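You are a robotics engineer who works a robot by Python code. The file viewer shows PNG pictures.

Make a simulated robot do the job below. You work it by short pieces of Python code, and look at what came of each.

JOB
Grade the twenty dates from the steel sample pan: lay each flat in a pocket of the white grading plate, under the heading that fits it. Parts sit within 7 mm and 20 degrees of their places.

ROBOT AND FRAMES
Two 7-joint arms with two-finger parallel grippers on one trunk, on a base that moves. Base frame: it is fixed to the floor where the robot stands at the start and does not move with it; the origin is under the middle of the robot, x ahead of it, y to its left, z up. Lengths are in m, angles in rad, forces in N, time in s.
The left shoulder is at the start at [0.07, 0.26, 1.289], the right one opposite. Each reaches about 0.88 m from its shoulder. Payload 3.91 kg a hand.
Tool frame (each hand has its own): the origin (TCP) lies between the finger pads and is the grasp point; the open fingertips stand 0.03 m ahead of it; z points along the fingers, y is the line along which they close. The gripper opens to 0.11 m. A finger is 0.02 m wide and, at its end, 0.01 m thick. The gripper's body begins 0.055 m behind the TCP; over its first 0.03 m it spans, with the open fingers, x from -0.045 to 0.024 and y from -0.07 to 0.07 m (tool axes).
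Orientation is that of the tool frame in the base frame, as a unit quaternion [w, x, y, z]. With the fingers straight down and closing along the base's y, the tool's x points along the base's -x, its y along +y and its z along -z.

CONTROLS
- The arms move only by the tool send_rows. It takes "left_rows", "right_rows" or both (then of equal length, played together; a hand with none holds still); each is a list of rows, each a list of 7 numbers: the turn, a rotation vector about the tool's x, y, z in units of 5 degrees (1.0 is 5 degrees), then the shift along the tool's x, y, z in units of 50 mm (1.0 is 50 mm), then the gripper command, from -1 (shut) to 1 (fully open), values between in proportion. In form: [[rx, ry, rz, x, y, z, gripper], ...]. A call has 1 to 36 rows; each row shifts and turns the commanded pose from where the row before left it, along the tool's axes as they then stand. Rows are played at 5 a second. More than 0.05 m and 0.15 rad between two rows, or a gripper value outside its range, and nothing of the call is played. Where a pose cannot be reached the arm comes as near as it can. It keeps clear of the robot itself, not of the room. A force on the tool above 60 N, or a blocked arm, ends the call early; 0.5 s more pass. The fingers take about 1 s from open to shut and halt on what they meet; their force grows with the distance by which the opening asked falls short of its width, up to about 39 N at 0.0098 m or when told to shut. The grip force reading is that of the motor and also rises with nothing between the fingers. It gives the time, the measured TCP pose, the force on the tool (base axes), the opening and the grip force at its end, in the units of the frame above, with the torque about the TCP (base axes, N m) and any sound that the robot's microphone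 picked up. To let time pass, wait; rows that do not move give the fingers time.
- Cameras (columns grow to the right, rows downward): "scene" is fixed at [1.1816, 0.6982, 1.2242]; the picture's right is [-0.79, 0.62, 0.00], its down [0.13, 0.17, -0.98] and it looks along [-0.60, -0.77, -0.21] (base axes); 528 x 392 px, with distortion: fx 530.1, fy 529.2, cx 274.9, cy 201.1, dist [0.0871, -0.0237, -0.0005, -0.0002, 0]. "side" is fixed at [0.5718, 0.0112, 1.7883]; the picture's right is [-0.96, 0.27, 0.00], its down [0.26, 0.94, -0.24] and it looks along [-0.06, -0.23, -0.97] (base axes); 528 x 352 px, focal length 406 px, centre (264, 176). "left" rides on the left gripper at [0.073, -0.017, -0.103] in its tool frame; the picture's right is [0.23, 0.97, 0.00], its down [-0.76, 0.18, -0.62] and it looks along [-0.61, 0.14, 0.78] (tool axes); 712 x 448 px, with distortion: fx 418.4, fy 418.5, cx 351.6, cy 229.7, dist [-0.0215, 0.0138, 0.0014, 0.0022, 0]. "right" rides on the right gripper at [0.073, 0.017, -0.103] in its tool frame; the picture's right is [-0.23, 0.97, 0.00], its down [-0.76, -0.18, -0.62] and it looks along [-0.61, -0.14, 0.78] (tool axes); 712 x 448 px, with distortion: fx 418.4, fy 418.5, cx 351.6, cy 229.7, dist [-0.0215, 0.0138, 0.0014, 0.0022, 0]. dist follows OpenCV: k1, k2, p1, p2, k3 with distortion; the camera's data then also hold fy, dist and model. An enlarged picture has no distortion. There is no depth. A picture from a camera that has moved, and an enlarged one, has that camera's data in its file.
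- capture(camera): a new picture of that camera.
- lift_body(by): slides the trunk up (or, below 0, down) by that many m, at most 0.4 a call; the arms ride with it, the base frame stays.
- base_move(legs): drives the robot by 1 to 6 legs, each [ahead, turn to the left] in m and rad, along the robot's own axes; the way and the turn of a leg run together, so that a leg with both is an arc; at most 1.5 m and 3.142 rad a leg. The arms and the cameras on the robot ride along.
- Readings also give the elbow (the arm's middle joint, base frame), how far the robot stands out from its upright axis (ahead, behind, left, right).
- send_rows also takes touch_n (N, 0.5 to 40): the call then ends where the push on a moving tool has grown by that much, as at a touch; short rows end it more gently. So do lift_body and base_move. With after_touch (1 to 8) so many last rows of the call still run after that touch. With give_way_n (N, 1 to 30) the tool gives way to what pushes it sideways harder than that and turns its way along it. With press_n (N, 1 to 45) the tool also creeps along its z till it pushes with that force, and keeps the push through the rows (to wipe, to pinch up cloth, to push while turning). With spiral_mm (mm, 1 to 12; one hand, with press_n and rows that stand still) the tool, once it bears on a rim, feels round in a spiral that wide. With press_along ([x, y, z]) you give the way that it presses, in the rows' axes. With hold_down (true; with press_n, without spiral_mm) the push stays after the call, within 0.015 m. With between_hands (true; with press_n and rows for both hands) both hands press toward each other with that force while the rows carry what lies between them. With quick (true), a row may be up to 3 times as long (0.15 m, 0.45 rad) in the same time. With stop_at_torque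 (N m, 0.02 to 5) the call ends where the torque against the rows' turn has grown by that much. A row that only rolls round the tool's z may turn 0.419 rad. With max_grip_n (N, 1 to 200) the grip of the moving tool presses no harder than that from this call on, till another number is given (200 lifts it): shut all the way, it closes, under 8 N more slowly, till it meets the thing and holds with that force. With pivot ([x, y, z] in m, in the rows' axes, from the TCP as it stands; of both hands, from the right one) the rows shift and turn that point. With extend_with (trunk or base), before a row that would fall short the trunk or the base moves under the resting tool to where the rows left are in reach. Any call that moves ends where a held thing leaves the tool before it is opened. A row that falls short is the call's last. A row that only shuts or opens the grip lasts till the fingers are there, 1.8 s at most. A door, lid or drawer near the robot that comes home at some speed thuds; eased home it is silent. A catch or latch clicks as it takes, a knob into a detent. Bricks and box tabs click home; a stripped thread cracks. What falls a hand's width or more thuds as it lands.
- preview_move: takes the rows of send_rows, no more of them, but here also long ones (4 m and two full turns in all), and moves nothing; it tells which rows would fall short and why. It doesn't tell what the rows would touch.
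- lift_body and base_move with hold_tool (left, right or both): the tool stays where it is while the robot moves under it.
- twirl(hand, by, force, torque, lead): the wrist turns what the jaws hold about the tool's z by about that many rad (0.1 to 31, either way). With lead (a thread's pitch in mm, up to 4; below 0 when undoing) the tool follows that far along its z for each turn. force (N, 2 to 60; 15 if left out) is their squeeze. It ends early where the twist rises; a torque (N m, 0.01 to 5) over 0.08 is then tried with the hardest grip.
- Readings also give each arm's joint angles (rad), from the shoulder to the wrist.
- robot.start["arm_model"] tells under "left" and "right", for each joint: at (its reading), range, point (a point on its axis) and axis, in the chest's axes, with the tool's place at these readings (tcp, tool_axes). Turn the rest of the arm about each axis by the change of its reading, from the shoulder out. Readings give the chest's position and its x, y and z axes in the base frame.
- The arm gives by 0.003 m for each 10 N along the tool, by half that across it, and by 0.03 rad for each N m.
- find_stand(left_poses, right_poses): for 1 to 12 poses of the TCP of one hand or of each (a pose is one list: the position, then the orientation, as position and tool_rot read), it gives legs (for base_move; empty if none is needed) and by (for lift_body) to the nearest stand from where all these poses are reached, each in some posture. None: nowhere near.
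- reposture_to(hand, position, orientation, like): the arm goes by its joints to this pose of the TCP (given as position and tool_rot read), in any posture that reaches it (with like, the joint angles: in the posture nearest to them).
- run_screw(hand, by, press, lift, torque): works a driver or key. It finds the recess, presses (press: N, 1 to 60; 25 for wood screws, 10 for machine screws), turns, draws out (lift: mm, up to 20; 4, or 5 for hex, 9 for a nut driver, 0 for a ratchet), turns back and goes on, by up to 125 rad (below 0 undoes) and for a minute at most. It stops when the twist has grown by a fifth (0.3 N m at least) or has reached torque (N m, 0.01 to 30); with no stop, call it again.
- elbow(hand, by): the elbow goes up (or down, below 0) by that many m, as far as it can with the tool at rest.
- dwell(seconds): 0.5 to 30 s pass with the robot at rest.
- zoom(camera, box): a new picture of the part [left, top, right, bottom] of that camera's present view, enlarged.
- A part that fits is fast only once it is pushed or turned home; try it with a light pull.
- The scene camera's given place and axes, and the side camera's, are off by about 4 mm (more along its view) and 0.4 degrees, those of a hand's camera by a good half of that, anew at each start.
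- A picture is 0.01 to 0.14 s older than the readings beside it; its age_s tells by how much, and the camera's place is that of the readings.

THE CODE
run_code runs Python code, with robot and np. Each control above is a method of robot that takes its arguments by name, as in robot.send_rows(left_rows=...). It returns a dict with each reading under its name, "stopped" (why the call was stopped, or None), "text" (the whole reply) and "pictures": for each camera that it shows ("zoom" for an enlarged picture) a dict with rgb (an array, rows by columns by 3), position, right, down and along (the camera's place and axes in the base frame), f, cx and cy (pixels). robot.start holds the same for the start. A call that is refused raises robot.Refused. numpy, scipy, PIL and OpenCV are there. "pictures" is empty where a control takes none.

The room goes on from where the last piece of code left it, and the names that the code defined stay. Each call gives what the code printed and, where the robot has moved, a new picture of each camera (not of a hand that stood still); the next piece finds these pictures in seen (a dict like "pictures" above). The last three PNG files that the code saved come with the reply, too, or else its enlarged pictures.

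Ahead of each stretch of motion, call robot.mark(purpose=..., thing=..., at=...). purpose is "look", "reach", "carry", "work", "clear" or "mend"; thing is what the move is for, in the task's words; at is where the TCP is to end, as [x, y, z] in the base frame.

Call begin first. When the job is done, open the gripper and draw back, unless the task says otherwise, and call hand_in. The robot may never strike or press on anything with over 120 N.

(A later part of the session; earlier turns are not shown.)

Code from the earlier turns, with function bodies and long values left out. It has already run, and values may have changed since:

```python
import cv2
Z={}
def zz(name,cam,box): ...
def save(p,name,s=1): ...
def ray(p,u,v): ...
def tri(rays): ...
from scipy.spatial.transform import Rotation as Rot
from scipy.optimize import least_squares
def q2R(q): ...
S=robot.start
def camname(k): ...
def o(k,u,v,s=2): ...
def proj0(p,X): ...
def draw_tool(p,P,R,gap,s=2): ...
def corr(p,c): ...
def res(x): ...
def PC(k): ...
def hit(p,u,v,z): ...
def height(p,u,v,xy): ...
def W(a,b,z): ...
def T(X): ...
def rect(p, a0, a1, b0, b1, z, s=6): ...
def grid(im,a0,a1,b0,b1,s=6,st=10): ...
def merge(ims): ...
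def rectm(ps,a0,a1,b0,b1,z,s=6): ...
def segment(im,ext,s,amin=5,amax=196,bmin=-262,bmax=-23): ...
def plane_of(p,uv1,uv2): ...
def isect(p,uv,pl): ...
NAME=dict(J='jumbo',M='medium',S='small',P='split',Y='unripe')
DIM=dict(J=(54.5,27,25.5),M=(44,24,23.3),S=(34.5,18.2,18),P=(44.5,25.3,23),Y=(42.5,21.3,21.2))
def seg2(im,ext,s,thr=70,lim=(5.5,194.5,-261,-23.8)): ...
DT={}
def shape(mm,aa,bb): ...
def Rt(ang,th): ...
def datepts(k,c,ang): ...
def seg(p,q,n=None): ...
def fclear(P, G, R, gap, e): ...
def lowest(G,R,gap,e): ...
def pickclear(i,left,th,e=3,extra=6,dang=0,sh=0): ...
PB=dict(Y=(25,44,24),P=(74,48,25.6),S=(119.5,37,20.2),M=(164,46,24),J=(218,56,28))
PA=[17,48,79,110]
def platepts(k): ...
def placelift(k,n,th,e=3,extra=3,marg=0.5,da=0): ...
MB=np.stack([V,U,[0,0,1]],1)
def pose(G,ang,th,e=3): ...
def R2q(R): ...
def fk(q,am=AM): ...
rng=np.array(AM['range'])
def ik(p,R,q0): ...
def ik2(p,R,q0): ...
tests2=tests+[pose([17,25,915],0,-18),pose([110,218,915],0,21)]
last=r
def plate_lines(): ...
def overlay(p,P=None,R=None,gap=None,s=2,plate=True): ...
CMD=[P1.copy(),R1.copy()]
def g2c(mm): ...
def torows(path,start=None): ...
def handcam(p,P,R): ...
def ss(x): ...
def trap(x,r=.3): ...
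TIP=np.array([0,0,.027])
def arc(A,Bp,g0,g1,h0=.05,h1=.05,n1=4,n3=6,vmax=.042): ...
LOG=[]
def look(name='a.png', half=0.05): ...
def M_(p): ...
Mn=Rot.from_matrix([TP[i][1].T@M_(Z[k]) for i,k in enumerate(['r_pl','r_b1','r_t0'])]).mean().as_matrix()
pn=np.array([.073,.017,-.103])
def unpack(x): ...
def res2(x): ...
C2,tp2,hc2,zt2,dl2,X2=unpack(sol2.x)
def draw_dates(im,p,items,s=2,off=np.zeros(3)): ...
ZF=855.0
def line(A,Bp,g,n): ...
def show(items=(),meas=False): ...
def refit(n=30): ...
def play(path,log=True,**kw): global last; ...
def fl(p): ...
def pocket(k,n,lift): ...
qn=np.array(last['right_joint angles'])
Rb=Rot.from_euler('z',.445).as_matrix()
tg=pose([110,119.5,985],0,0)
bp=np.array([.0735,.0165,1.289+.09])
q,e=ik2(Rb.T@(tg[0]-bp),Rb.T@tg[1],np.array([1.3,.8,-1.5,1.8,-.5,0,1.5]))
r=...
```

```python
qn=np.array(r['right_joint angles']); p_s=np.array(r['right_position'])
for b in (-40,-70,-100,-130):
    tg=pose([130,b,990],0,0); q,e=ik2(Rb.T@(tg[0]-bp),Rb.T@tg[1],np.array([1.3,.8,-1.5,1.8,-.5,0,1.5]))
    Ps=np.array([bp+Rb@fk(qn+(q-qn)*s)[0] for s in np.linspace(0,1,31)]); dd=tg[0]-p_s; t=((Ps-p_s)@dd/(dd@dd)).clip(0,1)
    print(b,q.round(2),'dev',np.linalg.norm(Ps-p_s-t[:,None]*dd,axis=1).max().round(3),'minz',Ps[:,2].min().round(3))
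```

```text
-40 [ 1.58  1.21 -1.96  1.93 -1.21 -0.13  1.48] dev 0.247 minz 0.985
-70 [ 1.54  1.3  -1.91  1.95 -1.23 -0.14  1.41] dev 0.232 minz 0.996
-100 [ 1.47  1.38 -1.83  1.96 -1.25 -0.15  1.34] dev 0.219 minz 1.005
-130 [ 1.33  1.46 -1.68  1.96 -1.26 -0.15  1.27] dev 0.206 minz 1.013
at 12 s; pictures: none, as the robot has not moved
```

```python
def ik3(p,R,j1,q0):
    def f(q):
        a,b,_=fk(np.r_[j1,q]); return np.r_[(a-p)*100,Rot.from_matrix(b@R.T).as_rotvec()*20]
    s=least_squares(f,q0,bounds=(rng[1:,0],rng[1:,1]),max_nfev=40);return np.r_[j1,s.x],np.linalg.norm(s.fun)
for a,b,z in [(130,-80,975),(130,-130,975),(170,-80,975),(170,-130,975),(170,-170,975)]:
  for j1 in (0.3,.7,1.0,1.25):
    tg=pose([a,b,z],0,0); q,e=ik3(Rb.T@(tg[0]-bp),Rb.T@tg[1],j1,np.array([1.3,-1.5,1.8,-.9,0,1.3]))
    Ps=np.array([bp+Rb@fk(qn+(q-qn)*s)[0] for s in np.linspace(0,1,21)]); dd=tg[0]-p_s; t=((Ps-p_s)@dd/(dd@dd)).clip(0,1)
    print(a,b,q.round(2),round(e,2),'dev',np.linalg.norm(Ps-p_s-t[:,None]*dd,axis=1).max().round(3),'minz',Ps[:,2].min().round(3),'elbow',fk(q)[2][3].round(2))
```

```text
130 -80 [ 0.3   1.27 -0.43  1.94 -1.47 -0.31  1.23] 2.26 dev 0.163 minz 0.998 elbow [ 0.13 -0.62 -0.11]
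130 -80 [ 0.7   1.29 -0.89  1.9  -1.47 -0.26  1.31] 0.39 dev 0.196 minz 1.001 elbow [ 0.17 -0.62 -0.09]
130 -80 [ 1.    1.31 -1.27  1.91 -1.37 -0.22  1.34] 0.0 dev 0.214 minz 0.999 elbow [ 0.18 -0.62 -0.06]
130 -80 [ 1.25  1.32 -1.6   1.92 -1.28 -0.19  1.36] 0.0 dev 0.226 minz 0.994 elbow [ 0.19 -0.62 -0.04]
130 -130 [ 0.3   1.35 -0.48  1.91 -1.47 -0.25  1.2 ] 0.18 dev 0.158 minz 1.002 elbow [ 0.12 -0.63 -0.08]
130 -130 [ 0.7   1.42 -1.    1.92 -1.33 -0.21  1.23] 0.0 dev 0.181 minz 1.002 elbow [ 0.14 -0.63 -0.05]
130 -130 [ 1.    1.44 -1.35  1.93 -1.27 -0.19  1.24] 0.0 dev 0.199 minz 1.002 elbow [ 0.14 -0.63 -0.04]
130 -130 [ 1.25  1.44 -1.64  1.93 -1.22 -0.17  1.25] 0.0 dev 0.212 minz 1.0 elbow [ 0.14 -0.63 -0.03]
170 -80 [ 0.3   1.24 -0.36  1.79 -1.47 -0.32  1.08] 2.95 dev 0.163 minz 0.996 elbow [ 0.14 -0.61 -0.12]
170 -80 [ 0.7   1.26 -0.83  1.74 -1.47 -0.25  1.15] 0.81 dev 0.198 minz 0.999 elbow [ 0.17 -0.61 -0.09]
170 -80 [ 1.    1.28 -1.22  1.73 -1.39 -0.19  1.2 ] 0.0 dev 0.217 minz 0.999 elbow [ 0.19 -0.61 -0.07]
170 -80 [ 1.25  1.29 -1.56  1.75 -1.29 -0.14  1.23] 0.0 dev 0.228 minz 0.992 elbow [ 0.2  -0.61 -0.04]
170 -130 [ 0.3   1.32 -0.42  1.76 -1.47 -0.25  1.04] 0.96 dev 0.155 minz 1.0 elbow [ 0.13 -0.62 -0.09]
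170 -130 [ 0.7   1.37 -0.92  1.74 -1.39 -0.19  1.09] 0.0 dev 0.181 minz 1.002 elbow [ 0.15 -0.63 -0.06]
170 -130 [ 1.    1.4  -1.3   1.76 -1.3  -0.15  1.11] 0.0 dev 0.197 minz 1.002 elbow [ 0.15 -0.63 -0.04]
170 -130 [ 1.25  1.4  -1.61  1.77 -1.23 -0.12  1.13] 0.0 dev 0.21 minz 0.999 elbow [ 0.16 -0.63 -0.03]
170 -170 [ 0.3   1.43 -0.53  1.74 -1.37 -0.17  0.99] 0.0 dev 0.159 minz 1.002 elbow [ 0.12 -0.63 -0.06]
170 -170 [ 0.7   1.48 -1.02  1.75 -1.27 -0.13  1.02] 0.0 dev 0.177 minz 1.002 elbow [ 0.12 -0.63 -0.04]
170 -170 [ 1.    1.49 -1.36  1.76 -1.22 -0.11  1.03] 0.0 dev 0.192 minz 1.002 elbow [ 0.13 -0.63 -0.03]
170 -170 [ 1.25  1.49 -1.64  1.76 -1.19 -0.1   1.04] 0.0 dev 0.205 minz 1.002 elbow [ 0.13 -0.63 -0.02]
at 12 s; pictures: none, as the robot has not moved
```

```python
tg=pose([130,-130,975],0,0)
robot.mark(purpose='mend',thing='small date',at=fl(tg[0]))
ok=False
for j1 in (.85,.7,.5):
    q,e=ik3(Rb.T@(tg[0]-bp),Rb.T@tg[1],j1,np.array([1.3,-1.5,1.8,-.9,0,1.3]))
    try:
        r=robot.reposture_to(hand='right',position=fl(tg[0]),orientation=fl(R2q(tg[1])),like=fl(q)); print(j1,r['text']); ok=True; break
    except robot.Refused as ex: print(j1,'refused',ex)
if ok:
    last=r; CMD[:]=[tg[0],tg[1]]; print((np.array(r['right_position'])-tg[0])*1000)
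    path=arc(CMD,pose(pocket('S',3,16),0,0),-1,-1,h0=0,h1=.028,n3=4)
    print(robot.preview_move(right_rows=torows(path))['text'])
```

```text
0.85 clock: 16.8
left_position: [0.3692, 0.1255, 1.2518]
left_tool_rot: [-0.001, -0.221, 0.975, 0.0]
left_force: [0.3, -0.1, 1.0]
left_torque: [-0.05, -0.01, -0.02]
left_finger_gap: 0.1102
left_grip_force: 0.0
left_joint angles: [2.44, -0.14, -1.918, 2.15, -0.696, 0.476, -2.36]
left_elbow: [0.2819, 0.3126, 1.6541]
right_position: [0.6128, -0.322, 1.0008]
right_tool_rot: [0.0, -0.577, 0.817, 0.0]
right_force: [-0.6, -0.5, 0.2]
right_torque: [-0.02, 0.01, -0.02]
right_finger_gap: 0.0144
right_grip_force: 6.9
right_joint angles: [0.789, 1.429, -1.105, 1.922, -1.312, -0.197, 1.227]
right_elbow: [0.4684, -0.4907, 1.3334]
trunk travel left (down, up): [-0.889, 0.051]
robot x, y, heading: [0.0732, 0.0175, 0.445]
stands out: [0.402, 0.284, 0.324, 0.701]
chest position: [0.0728, 0.016, 1.3793]
chest axes: [[0.9024, 0.4309, -0.0002], [-0.4309, 0.9024, 0.0004], [0.0004, -0.0003, 1.0]]
[ 0.6346 -0.0441 -1.2   ]
every row is in reach
at 17 s; pictures: scene, right, side
```

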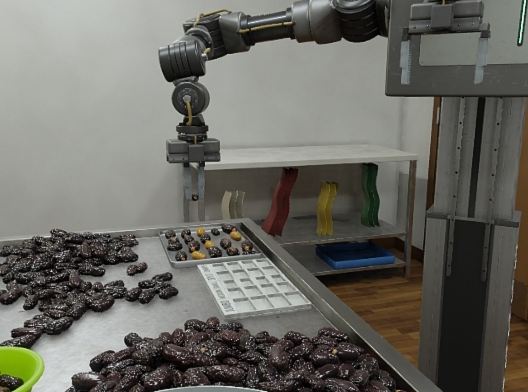

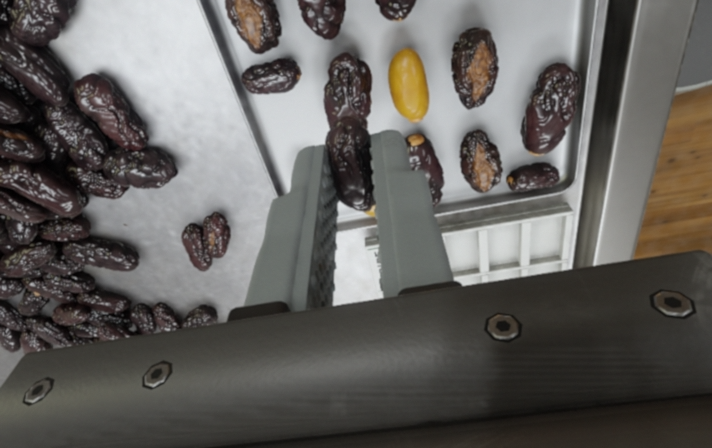

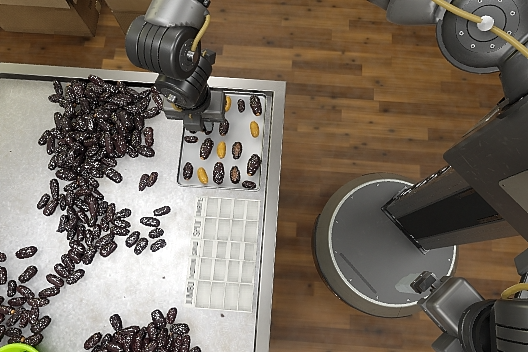

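```python
LOG[:]=[(CMD[0],CMD[1],np.array(last['right_position']),q2R(last['right_tool_rot']))]
robot.mark(purpose='carry',thing='small date',at=fl(pose(pocket('S',3,2),0,0)[0]))
play(arc(CMD,pose(pocket('S',3,14)+[0,1.2,0],0,0),-1,-1,h0=0,h1=.028,n3=4)); print(last['right_joint angles'],last['chest position'])
show([dict(k='S',c=pocket('S',3,14),ang=0)])
```

```text
t 19.5 rows 12 err [ 0.4  0.1 -1.1] [0.01 0.08 0.08] F [0.6, -0.3, 0.2] gap 14.4 grip 6.8 {}
[1.159, 0.742, -1.625, 1.466, -1.204, -0.262, 1.47] [0.0726, 0.0163, 1.3794]
at 20 s; pictures: scene, right, side, a.png
```

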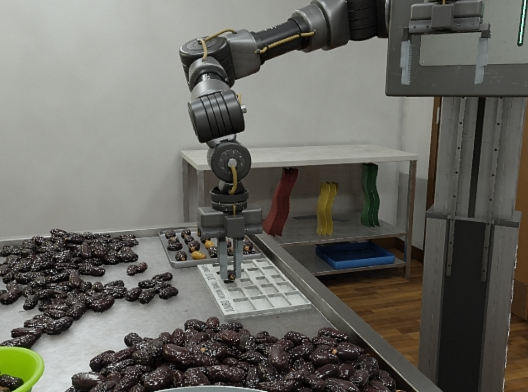

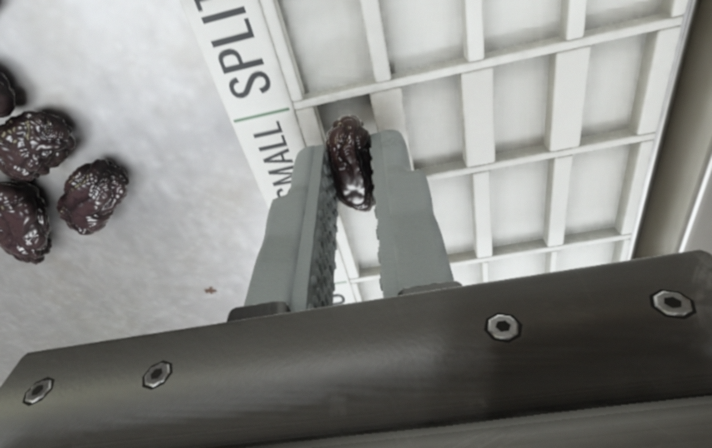

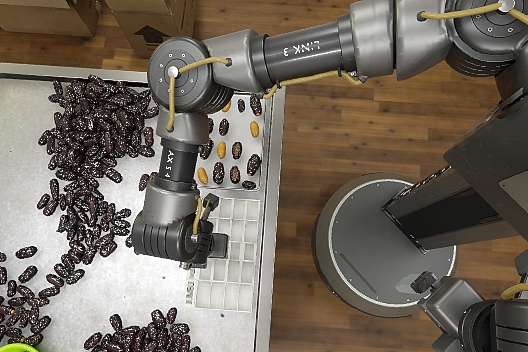

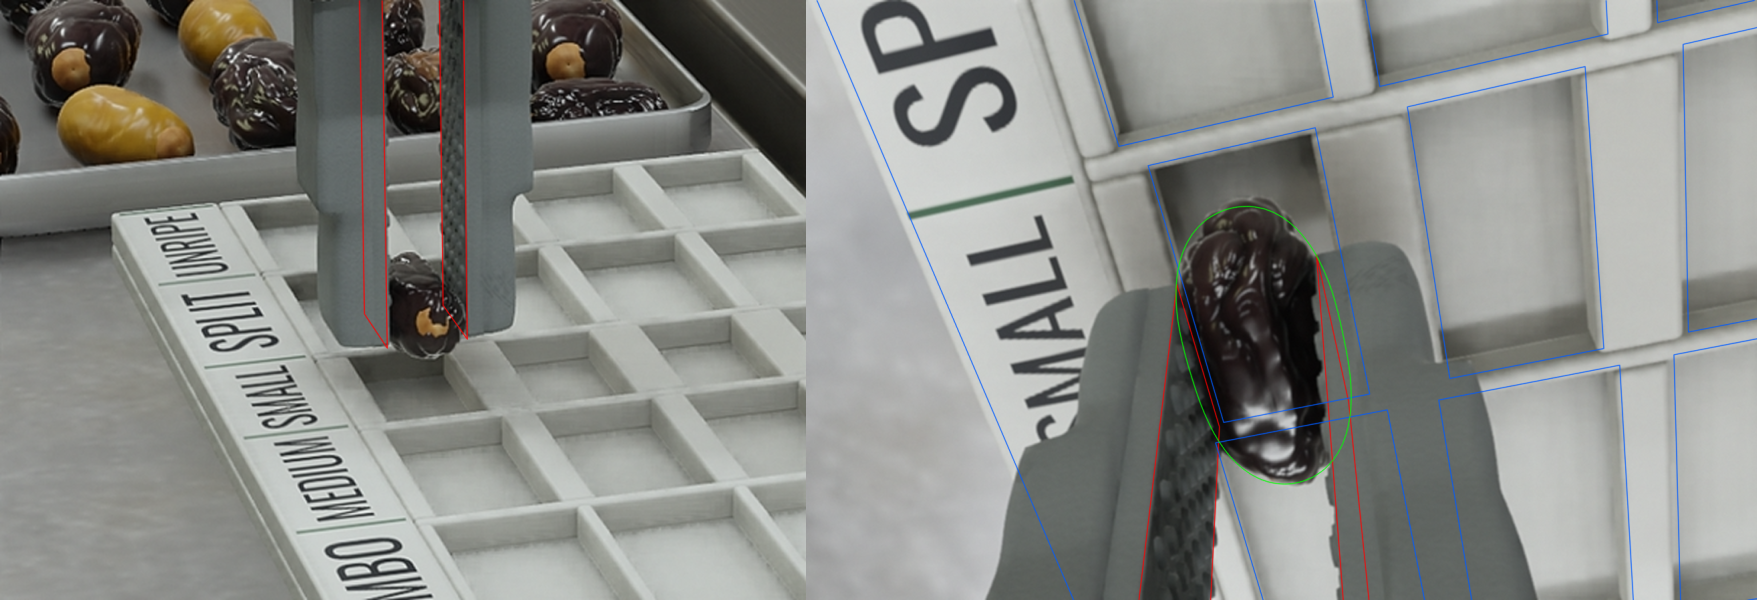

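```python
play(line(CMD,pose(pocket('S',3,2.2)+[0,1.5,0],0,0),-1,3))
robot.mark(purpose='clear',thing='small date',at=fl(CMD[0]))
play([(CMD[0],CMD[1],g2c(20.5))],log=False)
show([dict(k='S',c=pocket('S',3,0),ang=0)])
TH=11.5
def fclear(P,G,R,gap,e):
    q=(P-G)@R; out=[]
    for sy in(-1,1):
        d=np.stack([np.abs(q[:,0])-9,np.abs(q[:,1]-sy*(gap/2+TH/2))-TH/2+1,q[:,2]-e+1],1)
        out.append((np.linalg.norm(d.clip(0),axis=1)+d.max(1).clip(None,0)).min()-1)
    return out
def lowest(G,R,gap,e): return min((G+R@np.array([0,sy*(gap/2+TH-.7),e]))[2] for sy in(-1,1))
left=set(DT)-{9}
order=[12,6,7,8,5,10,13,11,14,17,19,1,4,0,3,2,15,18,16]
l2=set(left)
for i in order:
    ths=np.arange(-21,28,3); c=[pickclear(i,l2,th,e=2,extra=4) for th in ths]
    print(i,DT[i]['k'],'best',ths[np.argmax(c)],round(max(c),1),' '.join('%d:%.1f'%x for x in zip(ths,c) if x[1]>-.5)); l2.remove(i)
for k in PB:
    for n in (0,1,3): print(k,n,[placelift(k,n,th,e=2,extra=2) for th in range(0,28,3)])
```

```text
t 20.4 rows 3 err [ 0.8 -0.4  1.6] [ 0.02  0.05 -0.05] F [0.8, -0.2, 0.4] gap 14.4 grip 6.8 {}
t 21.2 rows 1 err [ 0.4 -0.3  0.9] [0.   0.03 0.03] F [0.9, -0.8, -0.3] gap 20.3 grip 0.0 {'left_mean force': [0.13, 0.19, -0.12], 'right_mean force': [0.03, -0.07, -0.04]}
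12 P best -15 2.7 -21:0.5 -18:1.7 -15:2.7 -12:1.9 -9:1.3 -6:0.8 -3:0.5 0:0.5 3:0.5 6:0.4 9:0.2 12:-0.1
6 M best -18 2.1 -21:0.9 -18:2.1 -15:1.6 -12:0.9 -9:0.4 -6:0.1 -3:-0.1 0:-0.1 3:-0.1 6:-0.3
7 Y best 18 1.1 15:0.0 18:1.1 21:0.3
8 M best -18 1.1 -21:0.9 -18:1.1 -15:0.2 -12:-0.4
5 P best -18 1.7 -21:0.5 -18:1.7 -15:1.5 -12:0.3
10 S best 0 7.0 -18:0.3 -15:1.4 -12:2.5 -9:3.6 -6:4.7 -3:5.9 0:7.0 3:5.9 6:4.7 9:3.6 12:2.5 15:1.4 18:0.3
13 Y best -21 -1.4 
11 J best 0 10.8 -21:1.3 -18:2.6 -15:3.9 -12:5.2 -9:6.6 -6:8.0 -3:9.4 0:10.8 3:9.4 6:8.0 9:6.6 12:5.2 15:3.9 18:2.6 21:1.3 24:0.1
14 J best 18 2.2 9:-0.5 12:0.4 15:1.3 18:2.2 21:1.4 24:0.1
17 P best -21 0.4 -21:0.4
19 S best 24 -1.7 
1 Y best -12 0.8 -21:-0.4 -18:0.1 -15:0.6 -12:0.8 -9:0.4 -6:0.3 -3:0.2 0:0.2 3:0.1 6:-0.1 9:-0.4
4 S best 21 -0.7 
0 J best 15 2.8 9:0.4 12:1.6 15:2.8 18:2.6 21:1.4 24:0.1
3 M best -18 1.1 -21:0.9 -18:1.1 -15:0.3 -12:-0.3
2 P best -18 1.7 -21:0.5 -18:1.7 -15:1.6 -12:0.4
15 J best -18 2.6 -21:1.3 -18:2.6 -15:2.0 -12:1.1 -9:0.3 -6:-0.3
18 Y best -21 0.3 -21:0.3 -18:-0.0
16 M best -18 2.1 -21:0.9 -18:2.1 -15:1.8 -12:0.6
Y 0 [0.0, 0.0, 0.5, 1.5, 2.5, 3.75, 4.75, 6.0, 7.25, 8.5]
Y 1 [9.5, 8.25, 7.0, 5.75, 4.5, 3.75, 4.75, 6.0, 7.25, 8.5]
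Y 3 [9.5, 8.25, 7.0, 5.75, 4.5, 4.25, 5.25, 6.5, 7.5, 8.5]
P 0 [0.0, 0.0, 0.0, 0.5, 1.5, 2.5, 3.5, 4.75, 6.0, 7.0]
P 1 [12.5, 11.25, 10.0, 8.75, 7.25, 5.75, 4.5, 4.75, 6.0, 7.0]
P 3 [12.5, 11.25, 10.0, 8.75, 7.25, 5.75, 5.0, 6.25, 7.25, 8.5]
S 0 [0.0, 1.25, 2.25, 3.25, 4.5, 5.5, 6.5, 7.5, 8.5, 9.25]
S 1 [3.0, 2.25, 2.25, 3.25, 4.5, 5.5, 6.5, 7.5, 8.5, 9.25]
S 3 [3.0, 2.25, 2.25, 3.25, 4.5, 5.5, 6.5, 7.5, 8.5, 9.25]
M 0 [0.0, 0.0, 0.0, 0.5, 1.5, 2.75, 3.75, 5.0, 6.25, 7.5]
M 1 [12.0, 10.75, 9.5, 8.25, 7.0, 5.5, 4.0, 5.0, 6.25, 7.5]
M 3 [12.0, 10.75, 9.5, 8.25, 7.0, 5.5, 4.75, 5.75, 7.0, 8.0]
J 0 [0.0, 0.0, 0.0, 0.0, 0.0, 1.0, 2.0, 3.0, 4.25, 5.25]
J 1 [14.25, 13.0, 11.5, 10.25, 9.0, 7.5, 6.0, 4.5, 4.25, 5.25]
J 3 [14.25, 13.0, 11.5, 10.25, 9.0, 7.5, 6.0, 5.5, 6.5, 7.75]
at 21 s; pictures: scene, right, side, a.png
```

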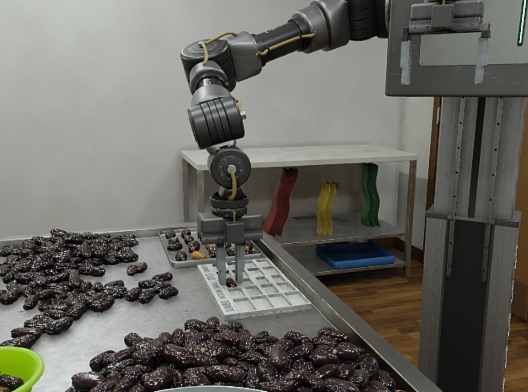

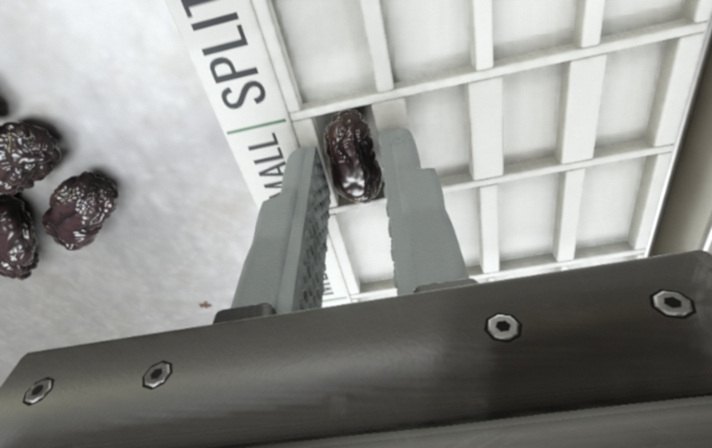

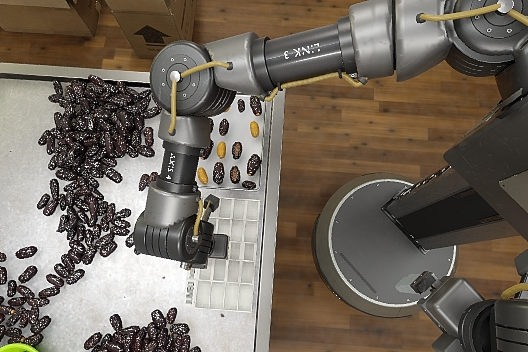

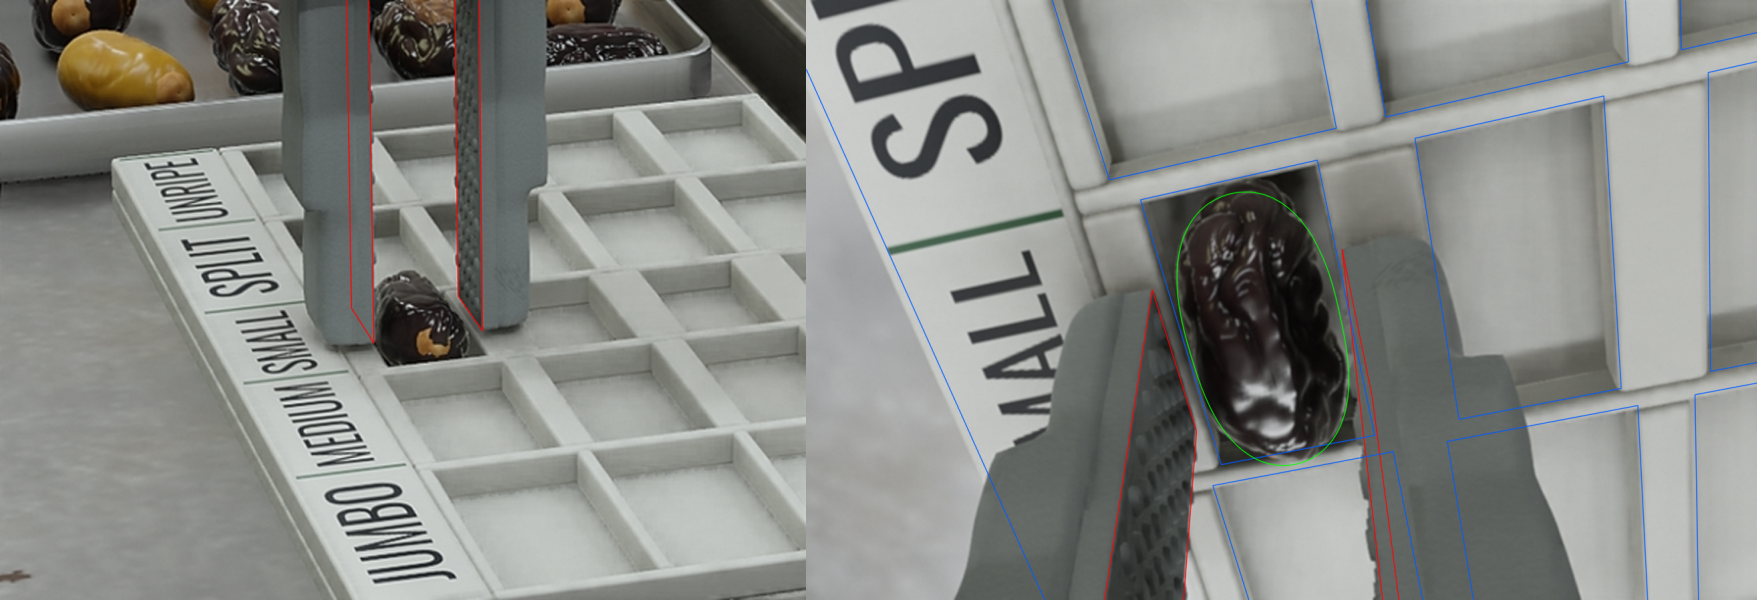

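```python
def arc(A,Bp,g0,g1,h0=.05,h1=.05,n1=4,n3=6,vmax=.042):
    (pa,Ra),(pb,Rb)=A,Bp; ga=pa+Ra@TIP; gb=pb+Rb@TIP; ua=-Ra[:,2]*h0; ub=-Rb[:,2]*h1
    rv=Rot.from_matrix(Ra.T@Rb).as_rotvec(); s2=(n1*.5 if h0 else 0)
    for n2 in range(3,30):
        N=int(np.ceil(s2+n2+n3*.65)); path=[]
        for i in range(1,N+1):
            s=trap((i-s2)/n2); R=Ra@Rot.from_rotvec(rv*s).as_matrix()
            x=np.clip((i-(N-n3))/n3,0,1)
            g=ga+ua*ss(i/n1)+(gb+ub-ga-ua)*s-ub*(1-(1-ss(x))**1.25)
            path.append((g-R@TIP,R,g1 if i>s2 else g0))
        rows=np.array(torows(path,A))
        if np.linalg.norm(rows[:,3:6],axis=1).max()*.05<=vmax and np.radians(np.linalg.norm(rows[:,:3],axis=1).max()*5)<=.145: return path
    raise ValueError('no path')
PLACED={('S',3):dict(k='S',c=pocket('S',3,0),ang=0)}; GC=g2c(20.5); HELD=None
def check(path):
    t=robot.preview_move(right_rows=torows(path))['text']
    if 'every row is in reach' not in t: raise RuntimeError(t)
def reach(i,th,e=2.5,extra=4.5,dang=0,sh=0,ax=0,back=0,**kw):
    global GC,HELD
    d=DT[i]; R=Rt(d['ang']+dang,th); G=d['c']+R[:,1]*sh+R[:,0]*ax
    tg=pose(G,d['ang']+dang,th,e); g=g2c(DIM[d['k']][1]+extra)
    path=arc(CMD,(tg[0]-tg[1][:,2]*back/1000,tg[1]),GC,g,h0=.042,h1=.048-back/1000,n3=6 if back<8 else 4); check(path)
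    robot.mark(purpose='reach',thing=NAME[d['k']]+' date',at=fl(tg[0]))
    HELD=dict(i=i,e=e,ax=ax,tg=tg); GC=g; play(path,**kw); print('  q',last['right_joint angles'])
def grip():
    global GC
    play([(CMD[0],CMD[1],-1)],log=False); GC=-1; w=DIM[DT[HELD['i']]['k']][1]
    assert w-7<last['right_finger_gap']*1000<w+2,'odd grip'
    left.discard(HELD['i'])
def carry(n,th,lift,da=0,db=0,ang=0,back=0):
    k=DT[HELD['i']]['k']; G=pocket(k,n,lift)+[da,db,0]+Rt(ang,th)[:,0]*HELD['ax']; tg=pose(G,ang,th,HELD['e'])
    path=arc(CMD,(tg[0]-tg[1][:,2]*back/1000,tg[1]),-1,-1,h0=.05,h1=.048-back/1000,n3=6 if back<8 else 4); check(path)
    robot.mark(purpose='carry',thing=NAME[k]+' date',at=fl(tg[0])); HELD.update(n=n,k=k,G=pocket(k,n,lift),tg=tg)
    play(path); print('  q',last['right_joint angles'])
def release(more=5):
    global GC
    GC=g2c(last['right_finger_gap']*1000+more)
    robot.mark(purpose='clear',thing=NAME[HELD['k']]+' date',at=fl(CMD[0]))
    play([(CMD[0],CMD[1],GC)],log=False); PLACED[(HELD['k'],HELD['n'])]=dict(k=HELD['k'],c=pocket(HELD['k'],HELD['n'],0),ang=0)
def show(items=None,name='a.png'):
    if items is None: items=[DT[j] for j in left]+list(PLACED.values())
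    look(); P,R=last['P'],last['R']; g=last['right_finger_gap']+.002
    a=overlay(PC('sc_t'),P,R,g,plate=False); p=handcam(Z['r_t'],P,R); b=draw_dates(overlay(p,P,R,g),p,items)
    save(np.hstack([cv2.resize(a,None,fx=480/a.shape[0],fy=480/a.shape[0],interpolation=cv2.INTER_AREA),cv2.resize(b,None,fx=480/b.shape[0],fy=480/b.shape[0],interpolation=cv2.INTER_AREA)]),name)
reach(12,-13); show()
```

```text
t 24.5 rows 15 err [-1.1  0.1  0.4] [-0.25 -0.01  0.14] F [0.3, -0.7, -0.3] gap 29.6 grip 0.1 {}
  q [0.866, 1.293, -1.721, 2.058, -0.817, -0.747, 1.358]
at 25 s; pictures: scene, right, side, a.png
```

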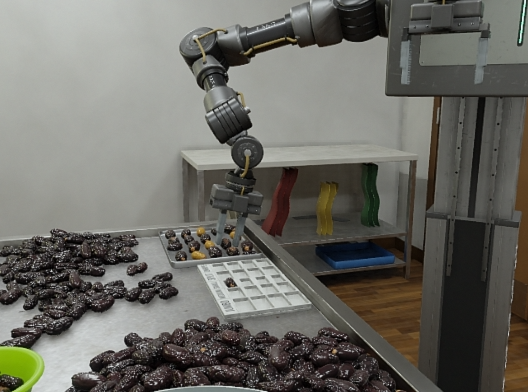

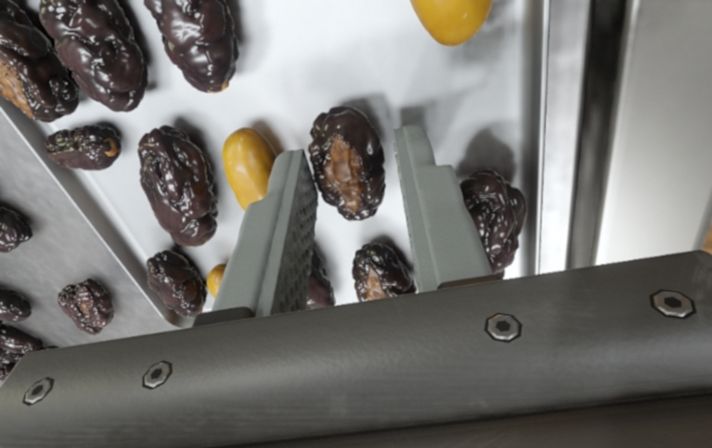

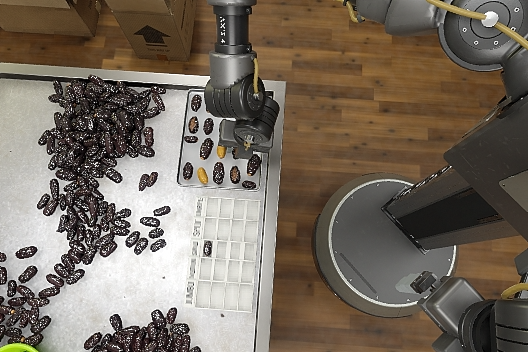

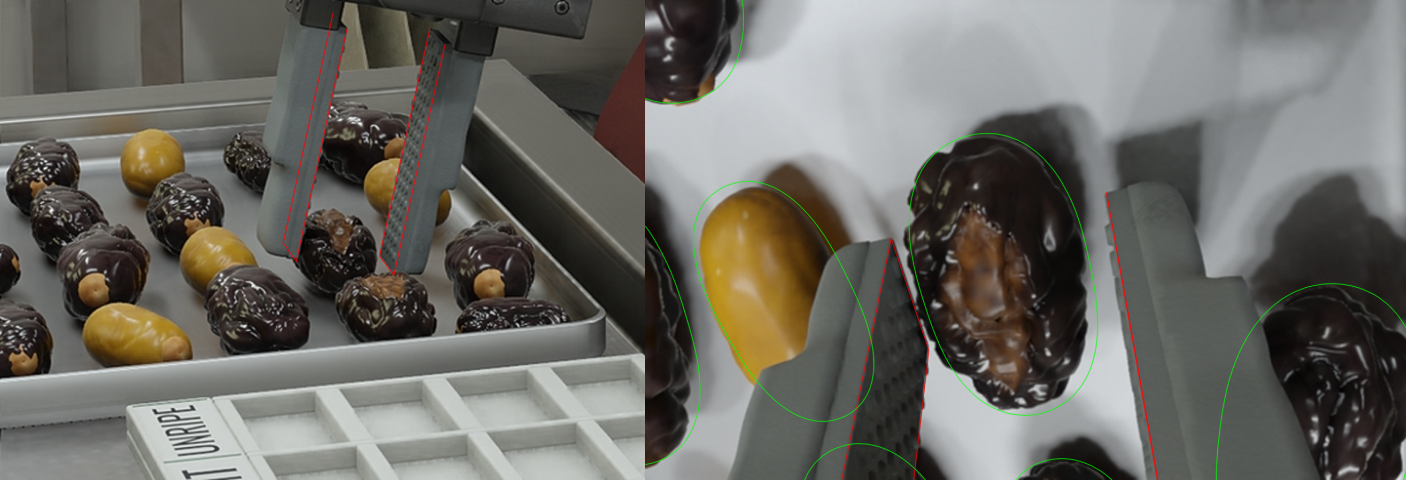

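```python
grip(); carry(3,-6,3); show([dict(k='P',c=HELD['G'],ang=0)])
```

```text
t 25.6 rows 1 err [-0.3 -0.4  0.5] [ 0.29 -0.19  0.14] F [0.4, -0.1, 0.1] gap 20.8 grip 8.8 {'left_mean force': [0.1, 0.25, -0.13], 'right_mean force': [0.07, 0.0, 0.34]}
t 28.7 rows 13 err [ 0.8 -1.3  1.1] [ 0.04 -0.01  0.05] F [0.9, 0.5, -0.4] gap 20.3 grip 6.9 {}
  q [1.103, 0.857, -1.623, 1.648, -1.168, -0.433, 1.515]
at 29 s; pictures: scene, right, side, a.png
```

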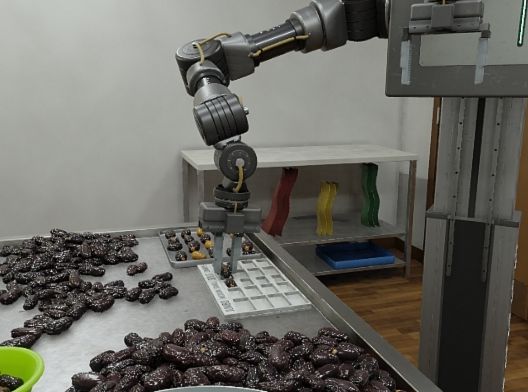

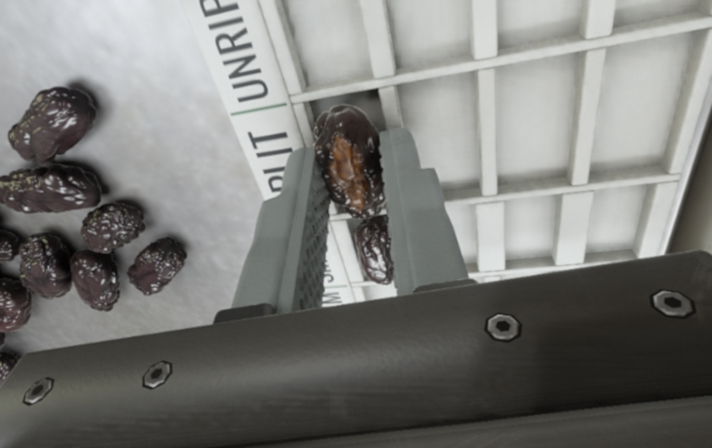

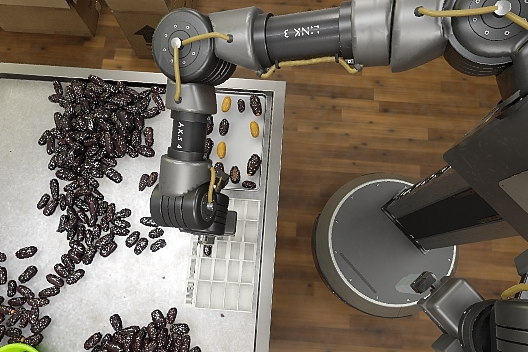

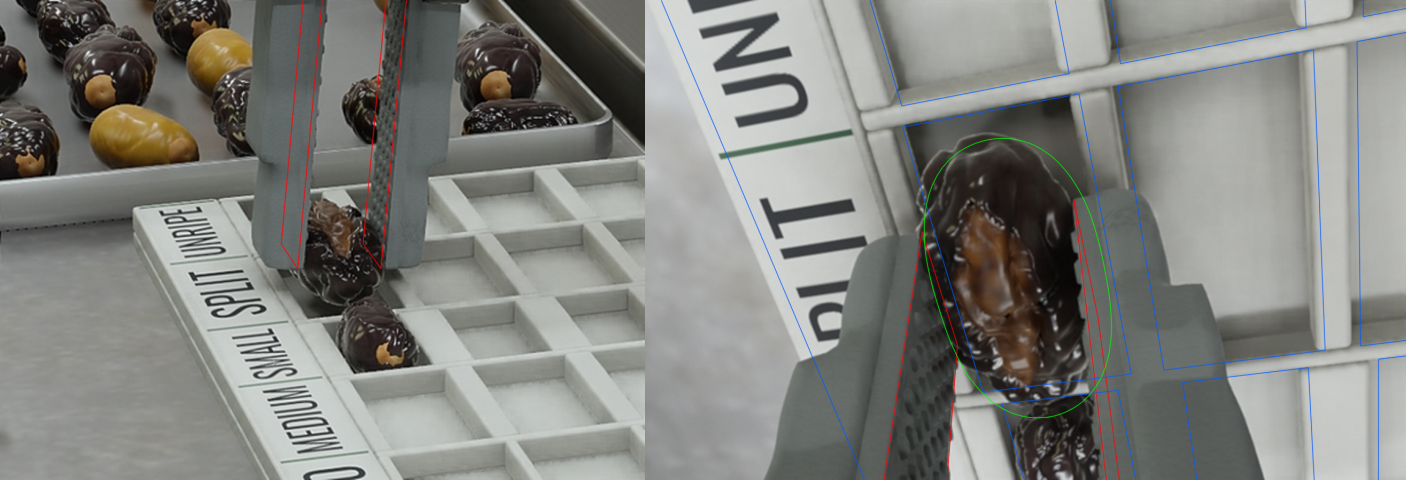

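```python
release(6); show(name='b.png')
assert last['right_grip_force']<1.5
reach(6,-16); show()
def survey(name='c.png',pan=False):
    if pan:
        for i,bx in enumerate([[172,80,272,146],[172,128,272,194]]): zz('s_v%d'%i,'side',bx)
        ex=(-15,210,-275,-10); z=.863; items=[DT[j] for j in left]
    else:
        for i,bx in enumerate([[178,188,276,253],[174,247,272,313]]): zz('s_v%d'%i,'side',bx)
        ex=(-12,156,-6,254); z=.8665; items=list(PLACED.values())
    s=4; im=rectm([PC('s_v0'),PC('s_v1')],*ex,z,s); raw=im.copy(); c=T(PC('s_v0')['position'])*[1,1,1000]
    for d in items:
        Q=datepts(d['k'],d['c'],d['ang']); Q=c+(Q-c)*((z*1000-c[2])/(Q[:,2]-c[2]))[:,None]
        h=cv2.convexHull(np.round(np.c_[ex[1]-Q[:,0],Q[:,1]-ex[2]]*s*16).astype(np.int32)); cv2.polylines(im,[h],True,(0,255,0),1,cv2.LINE_AA,4)
    save(im,name); return raw
survey();
```

```text
t 29.3 rows 1 err [ 1.  -1.2  0.7] [0.03 0.01 0.04] F [-0.6, -0.1, 0.1] gap 26.2 grip 0.1 {'left_mean force': [-0.04, -0.15, 0.21], 'right_mean force': [-0.55, 0.03, -0.09]}
t 32.7 rows 15 err [-0.6  0.6  0.4] [ 0.21 -0.04 -0.17] F [-0.5, -0.4, 0.4] gap 29.6 grip 0.1 {}
  q [0.798, 1.428, -1.735, 1.981, -0.574, -0.677, 1.127]
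at 33 s; pictures: scene, right, side, b.png, a.png, c.png
```

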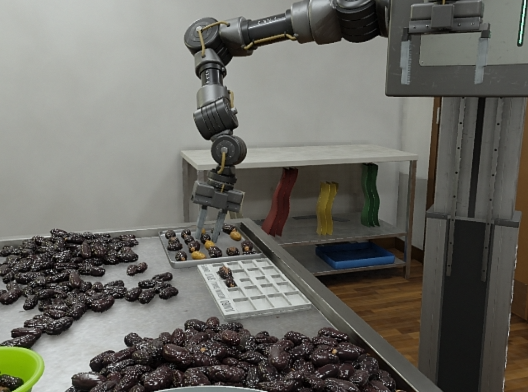

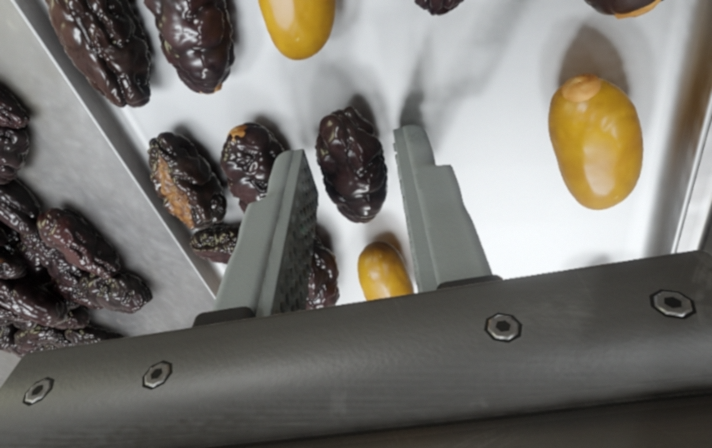

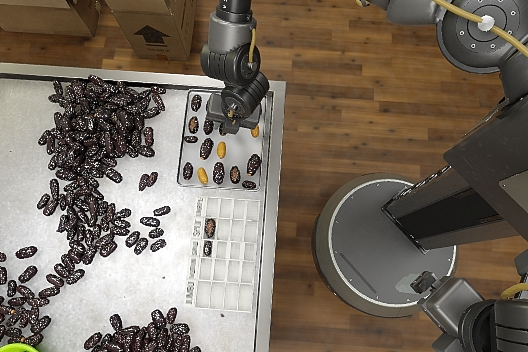

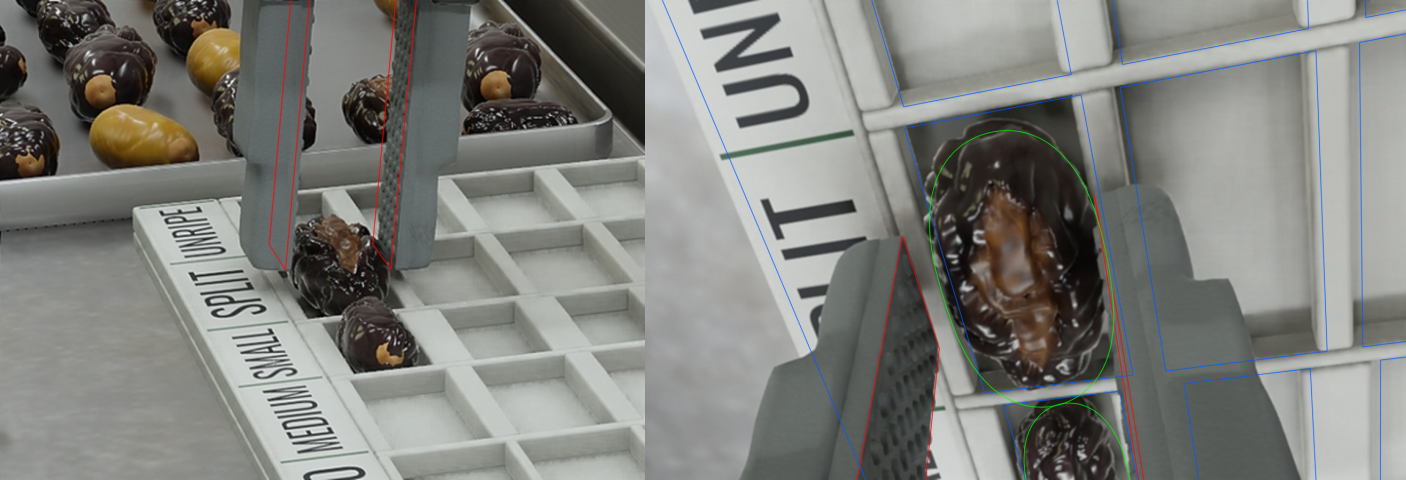

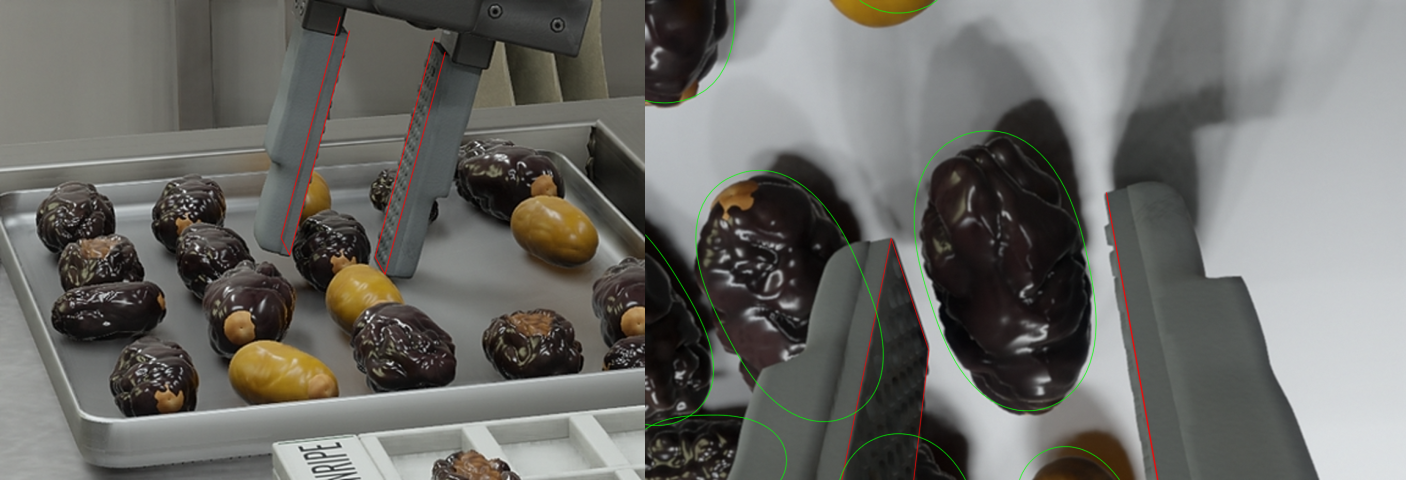

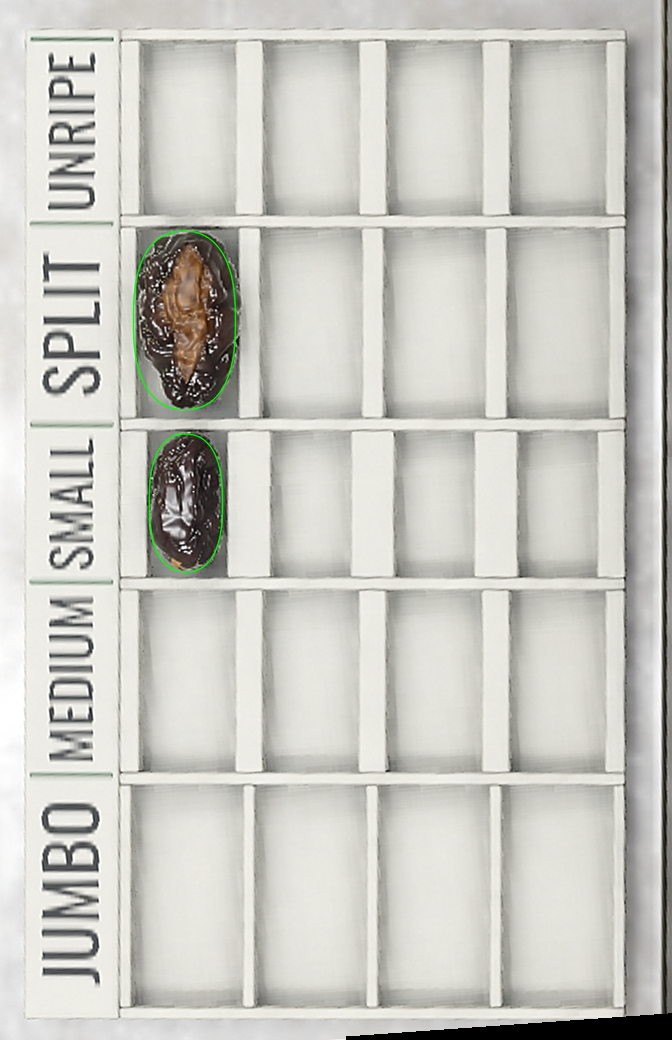

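```python
def reach(i,th,e=2.5,extra=4.5,dang=0,sh=0,ax=0,back=0,**kw):
    global GC,HELD
    d=DT[i]; R=Rt(d['ang']+dang,th); G=d['c']+R[:,1]*sh+R[:,0]*ax
    tg=pose(G,d['ang']+dang,th,e); want=DIM[d['k']][1]+extra; cur=(GC+1)*55
    if abs(want-cur)<3.05: want=cur+3.05 if want-cur>1 else (cur-3.05 if want-cur<-2 else cur)
    g=GC if want==cur else g2c(want)
    path=arc(CMD,(tg[0]-tg[1][:,2]*back/1000,tg[1]),GC,g,h0=.042,h1=.048-back/1000,n3=6 if back<8 else 4); check(path)
    robot.mark(purpose='reach',thing=NAME[d['k']]+' date',at=fl(tg[0]))
    HELD=dict(i=i,e=e,ax=ax,tg=tg); GC=g; play(path,**kw); print('  q',last['right_joint angles'])
def safe():
    err=MB.T@(last['P']-HELD['tg'][0])*1000
    assert np.abs(err).max()<2.6 and np.linalg.norm(last['right_force'])<3.2,('check',err,last['right_force'])
grip(); carry(3,-8,2.5); safe(); release(5.5); show(name='b.png')
assert last['right_grip_force']<1.5
reach(7,18,e=1.8,extra=4); show()
```

```text
t 33.9 rows 1 err [-0.7  0.5  0.5] [ 0.26  0.08 -0.07] F [0.4, 0.2, 0.4] gap 18.8 grip 5.8 {'left_mean force': [0.09, 0.04, 0.07], 'right_mean force': [0.07, 0.05, 0.05]}
t 37.8 rows 18 err [-0.5 -0.4 -0.1] [-0.05 -0.25 -0.23] F [0.1, 1.3, -0.2] gap 18.8 grip 5.9 {}
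  q [1.222, 0.613, -1.768, 1.445, -1.143, -0.377, 1.602]
t 38.4 rows 1 err [-0.3 -0.4 -0.3] [-0.03 -0.21 -0.21] F [0.2, -0.3, 0.9] gap 24.1 grip 0.1 {'left_mean force': [0.18, -0.18, 0.29], 'right_mean force': [0.07, 0.12, 0.1]}
t 42.3 rows 18 err [ 0.   0.4 -0.7] [-0.03 -0.09  0.05] F [1.8, -1.7, 2.5] gap 24.4 grip 0.2 {}
  q [1.051, 1.314, -1.88, 1.803, -0.986, -0.045, 0.932]
at 42 s; pictures: scene, right, side, b.png, a.png
```

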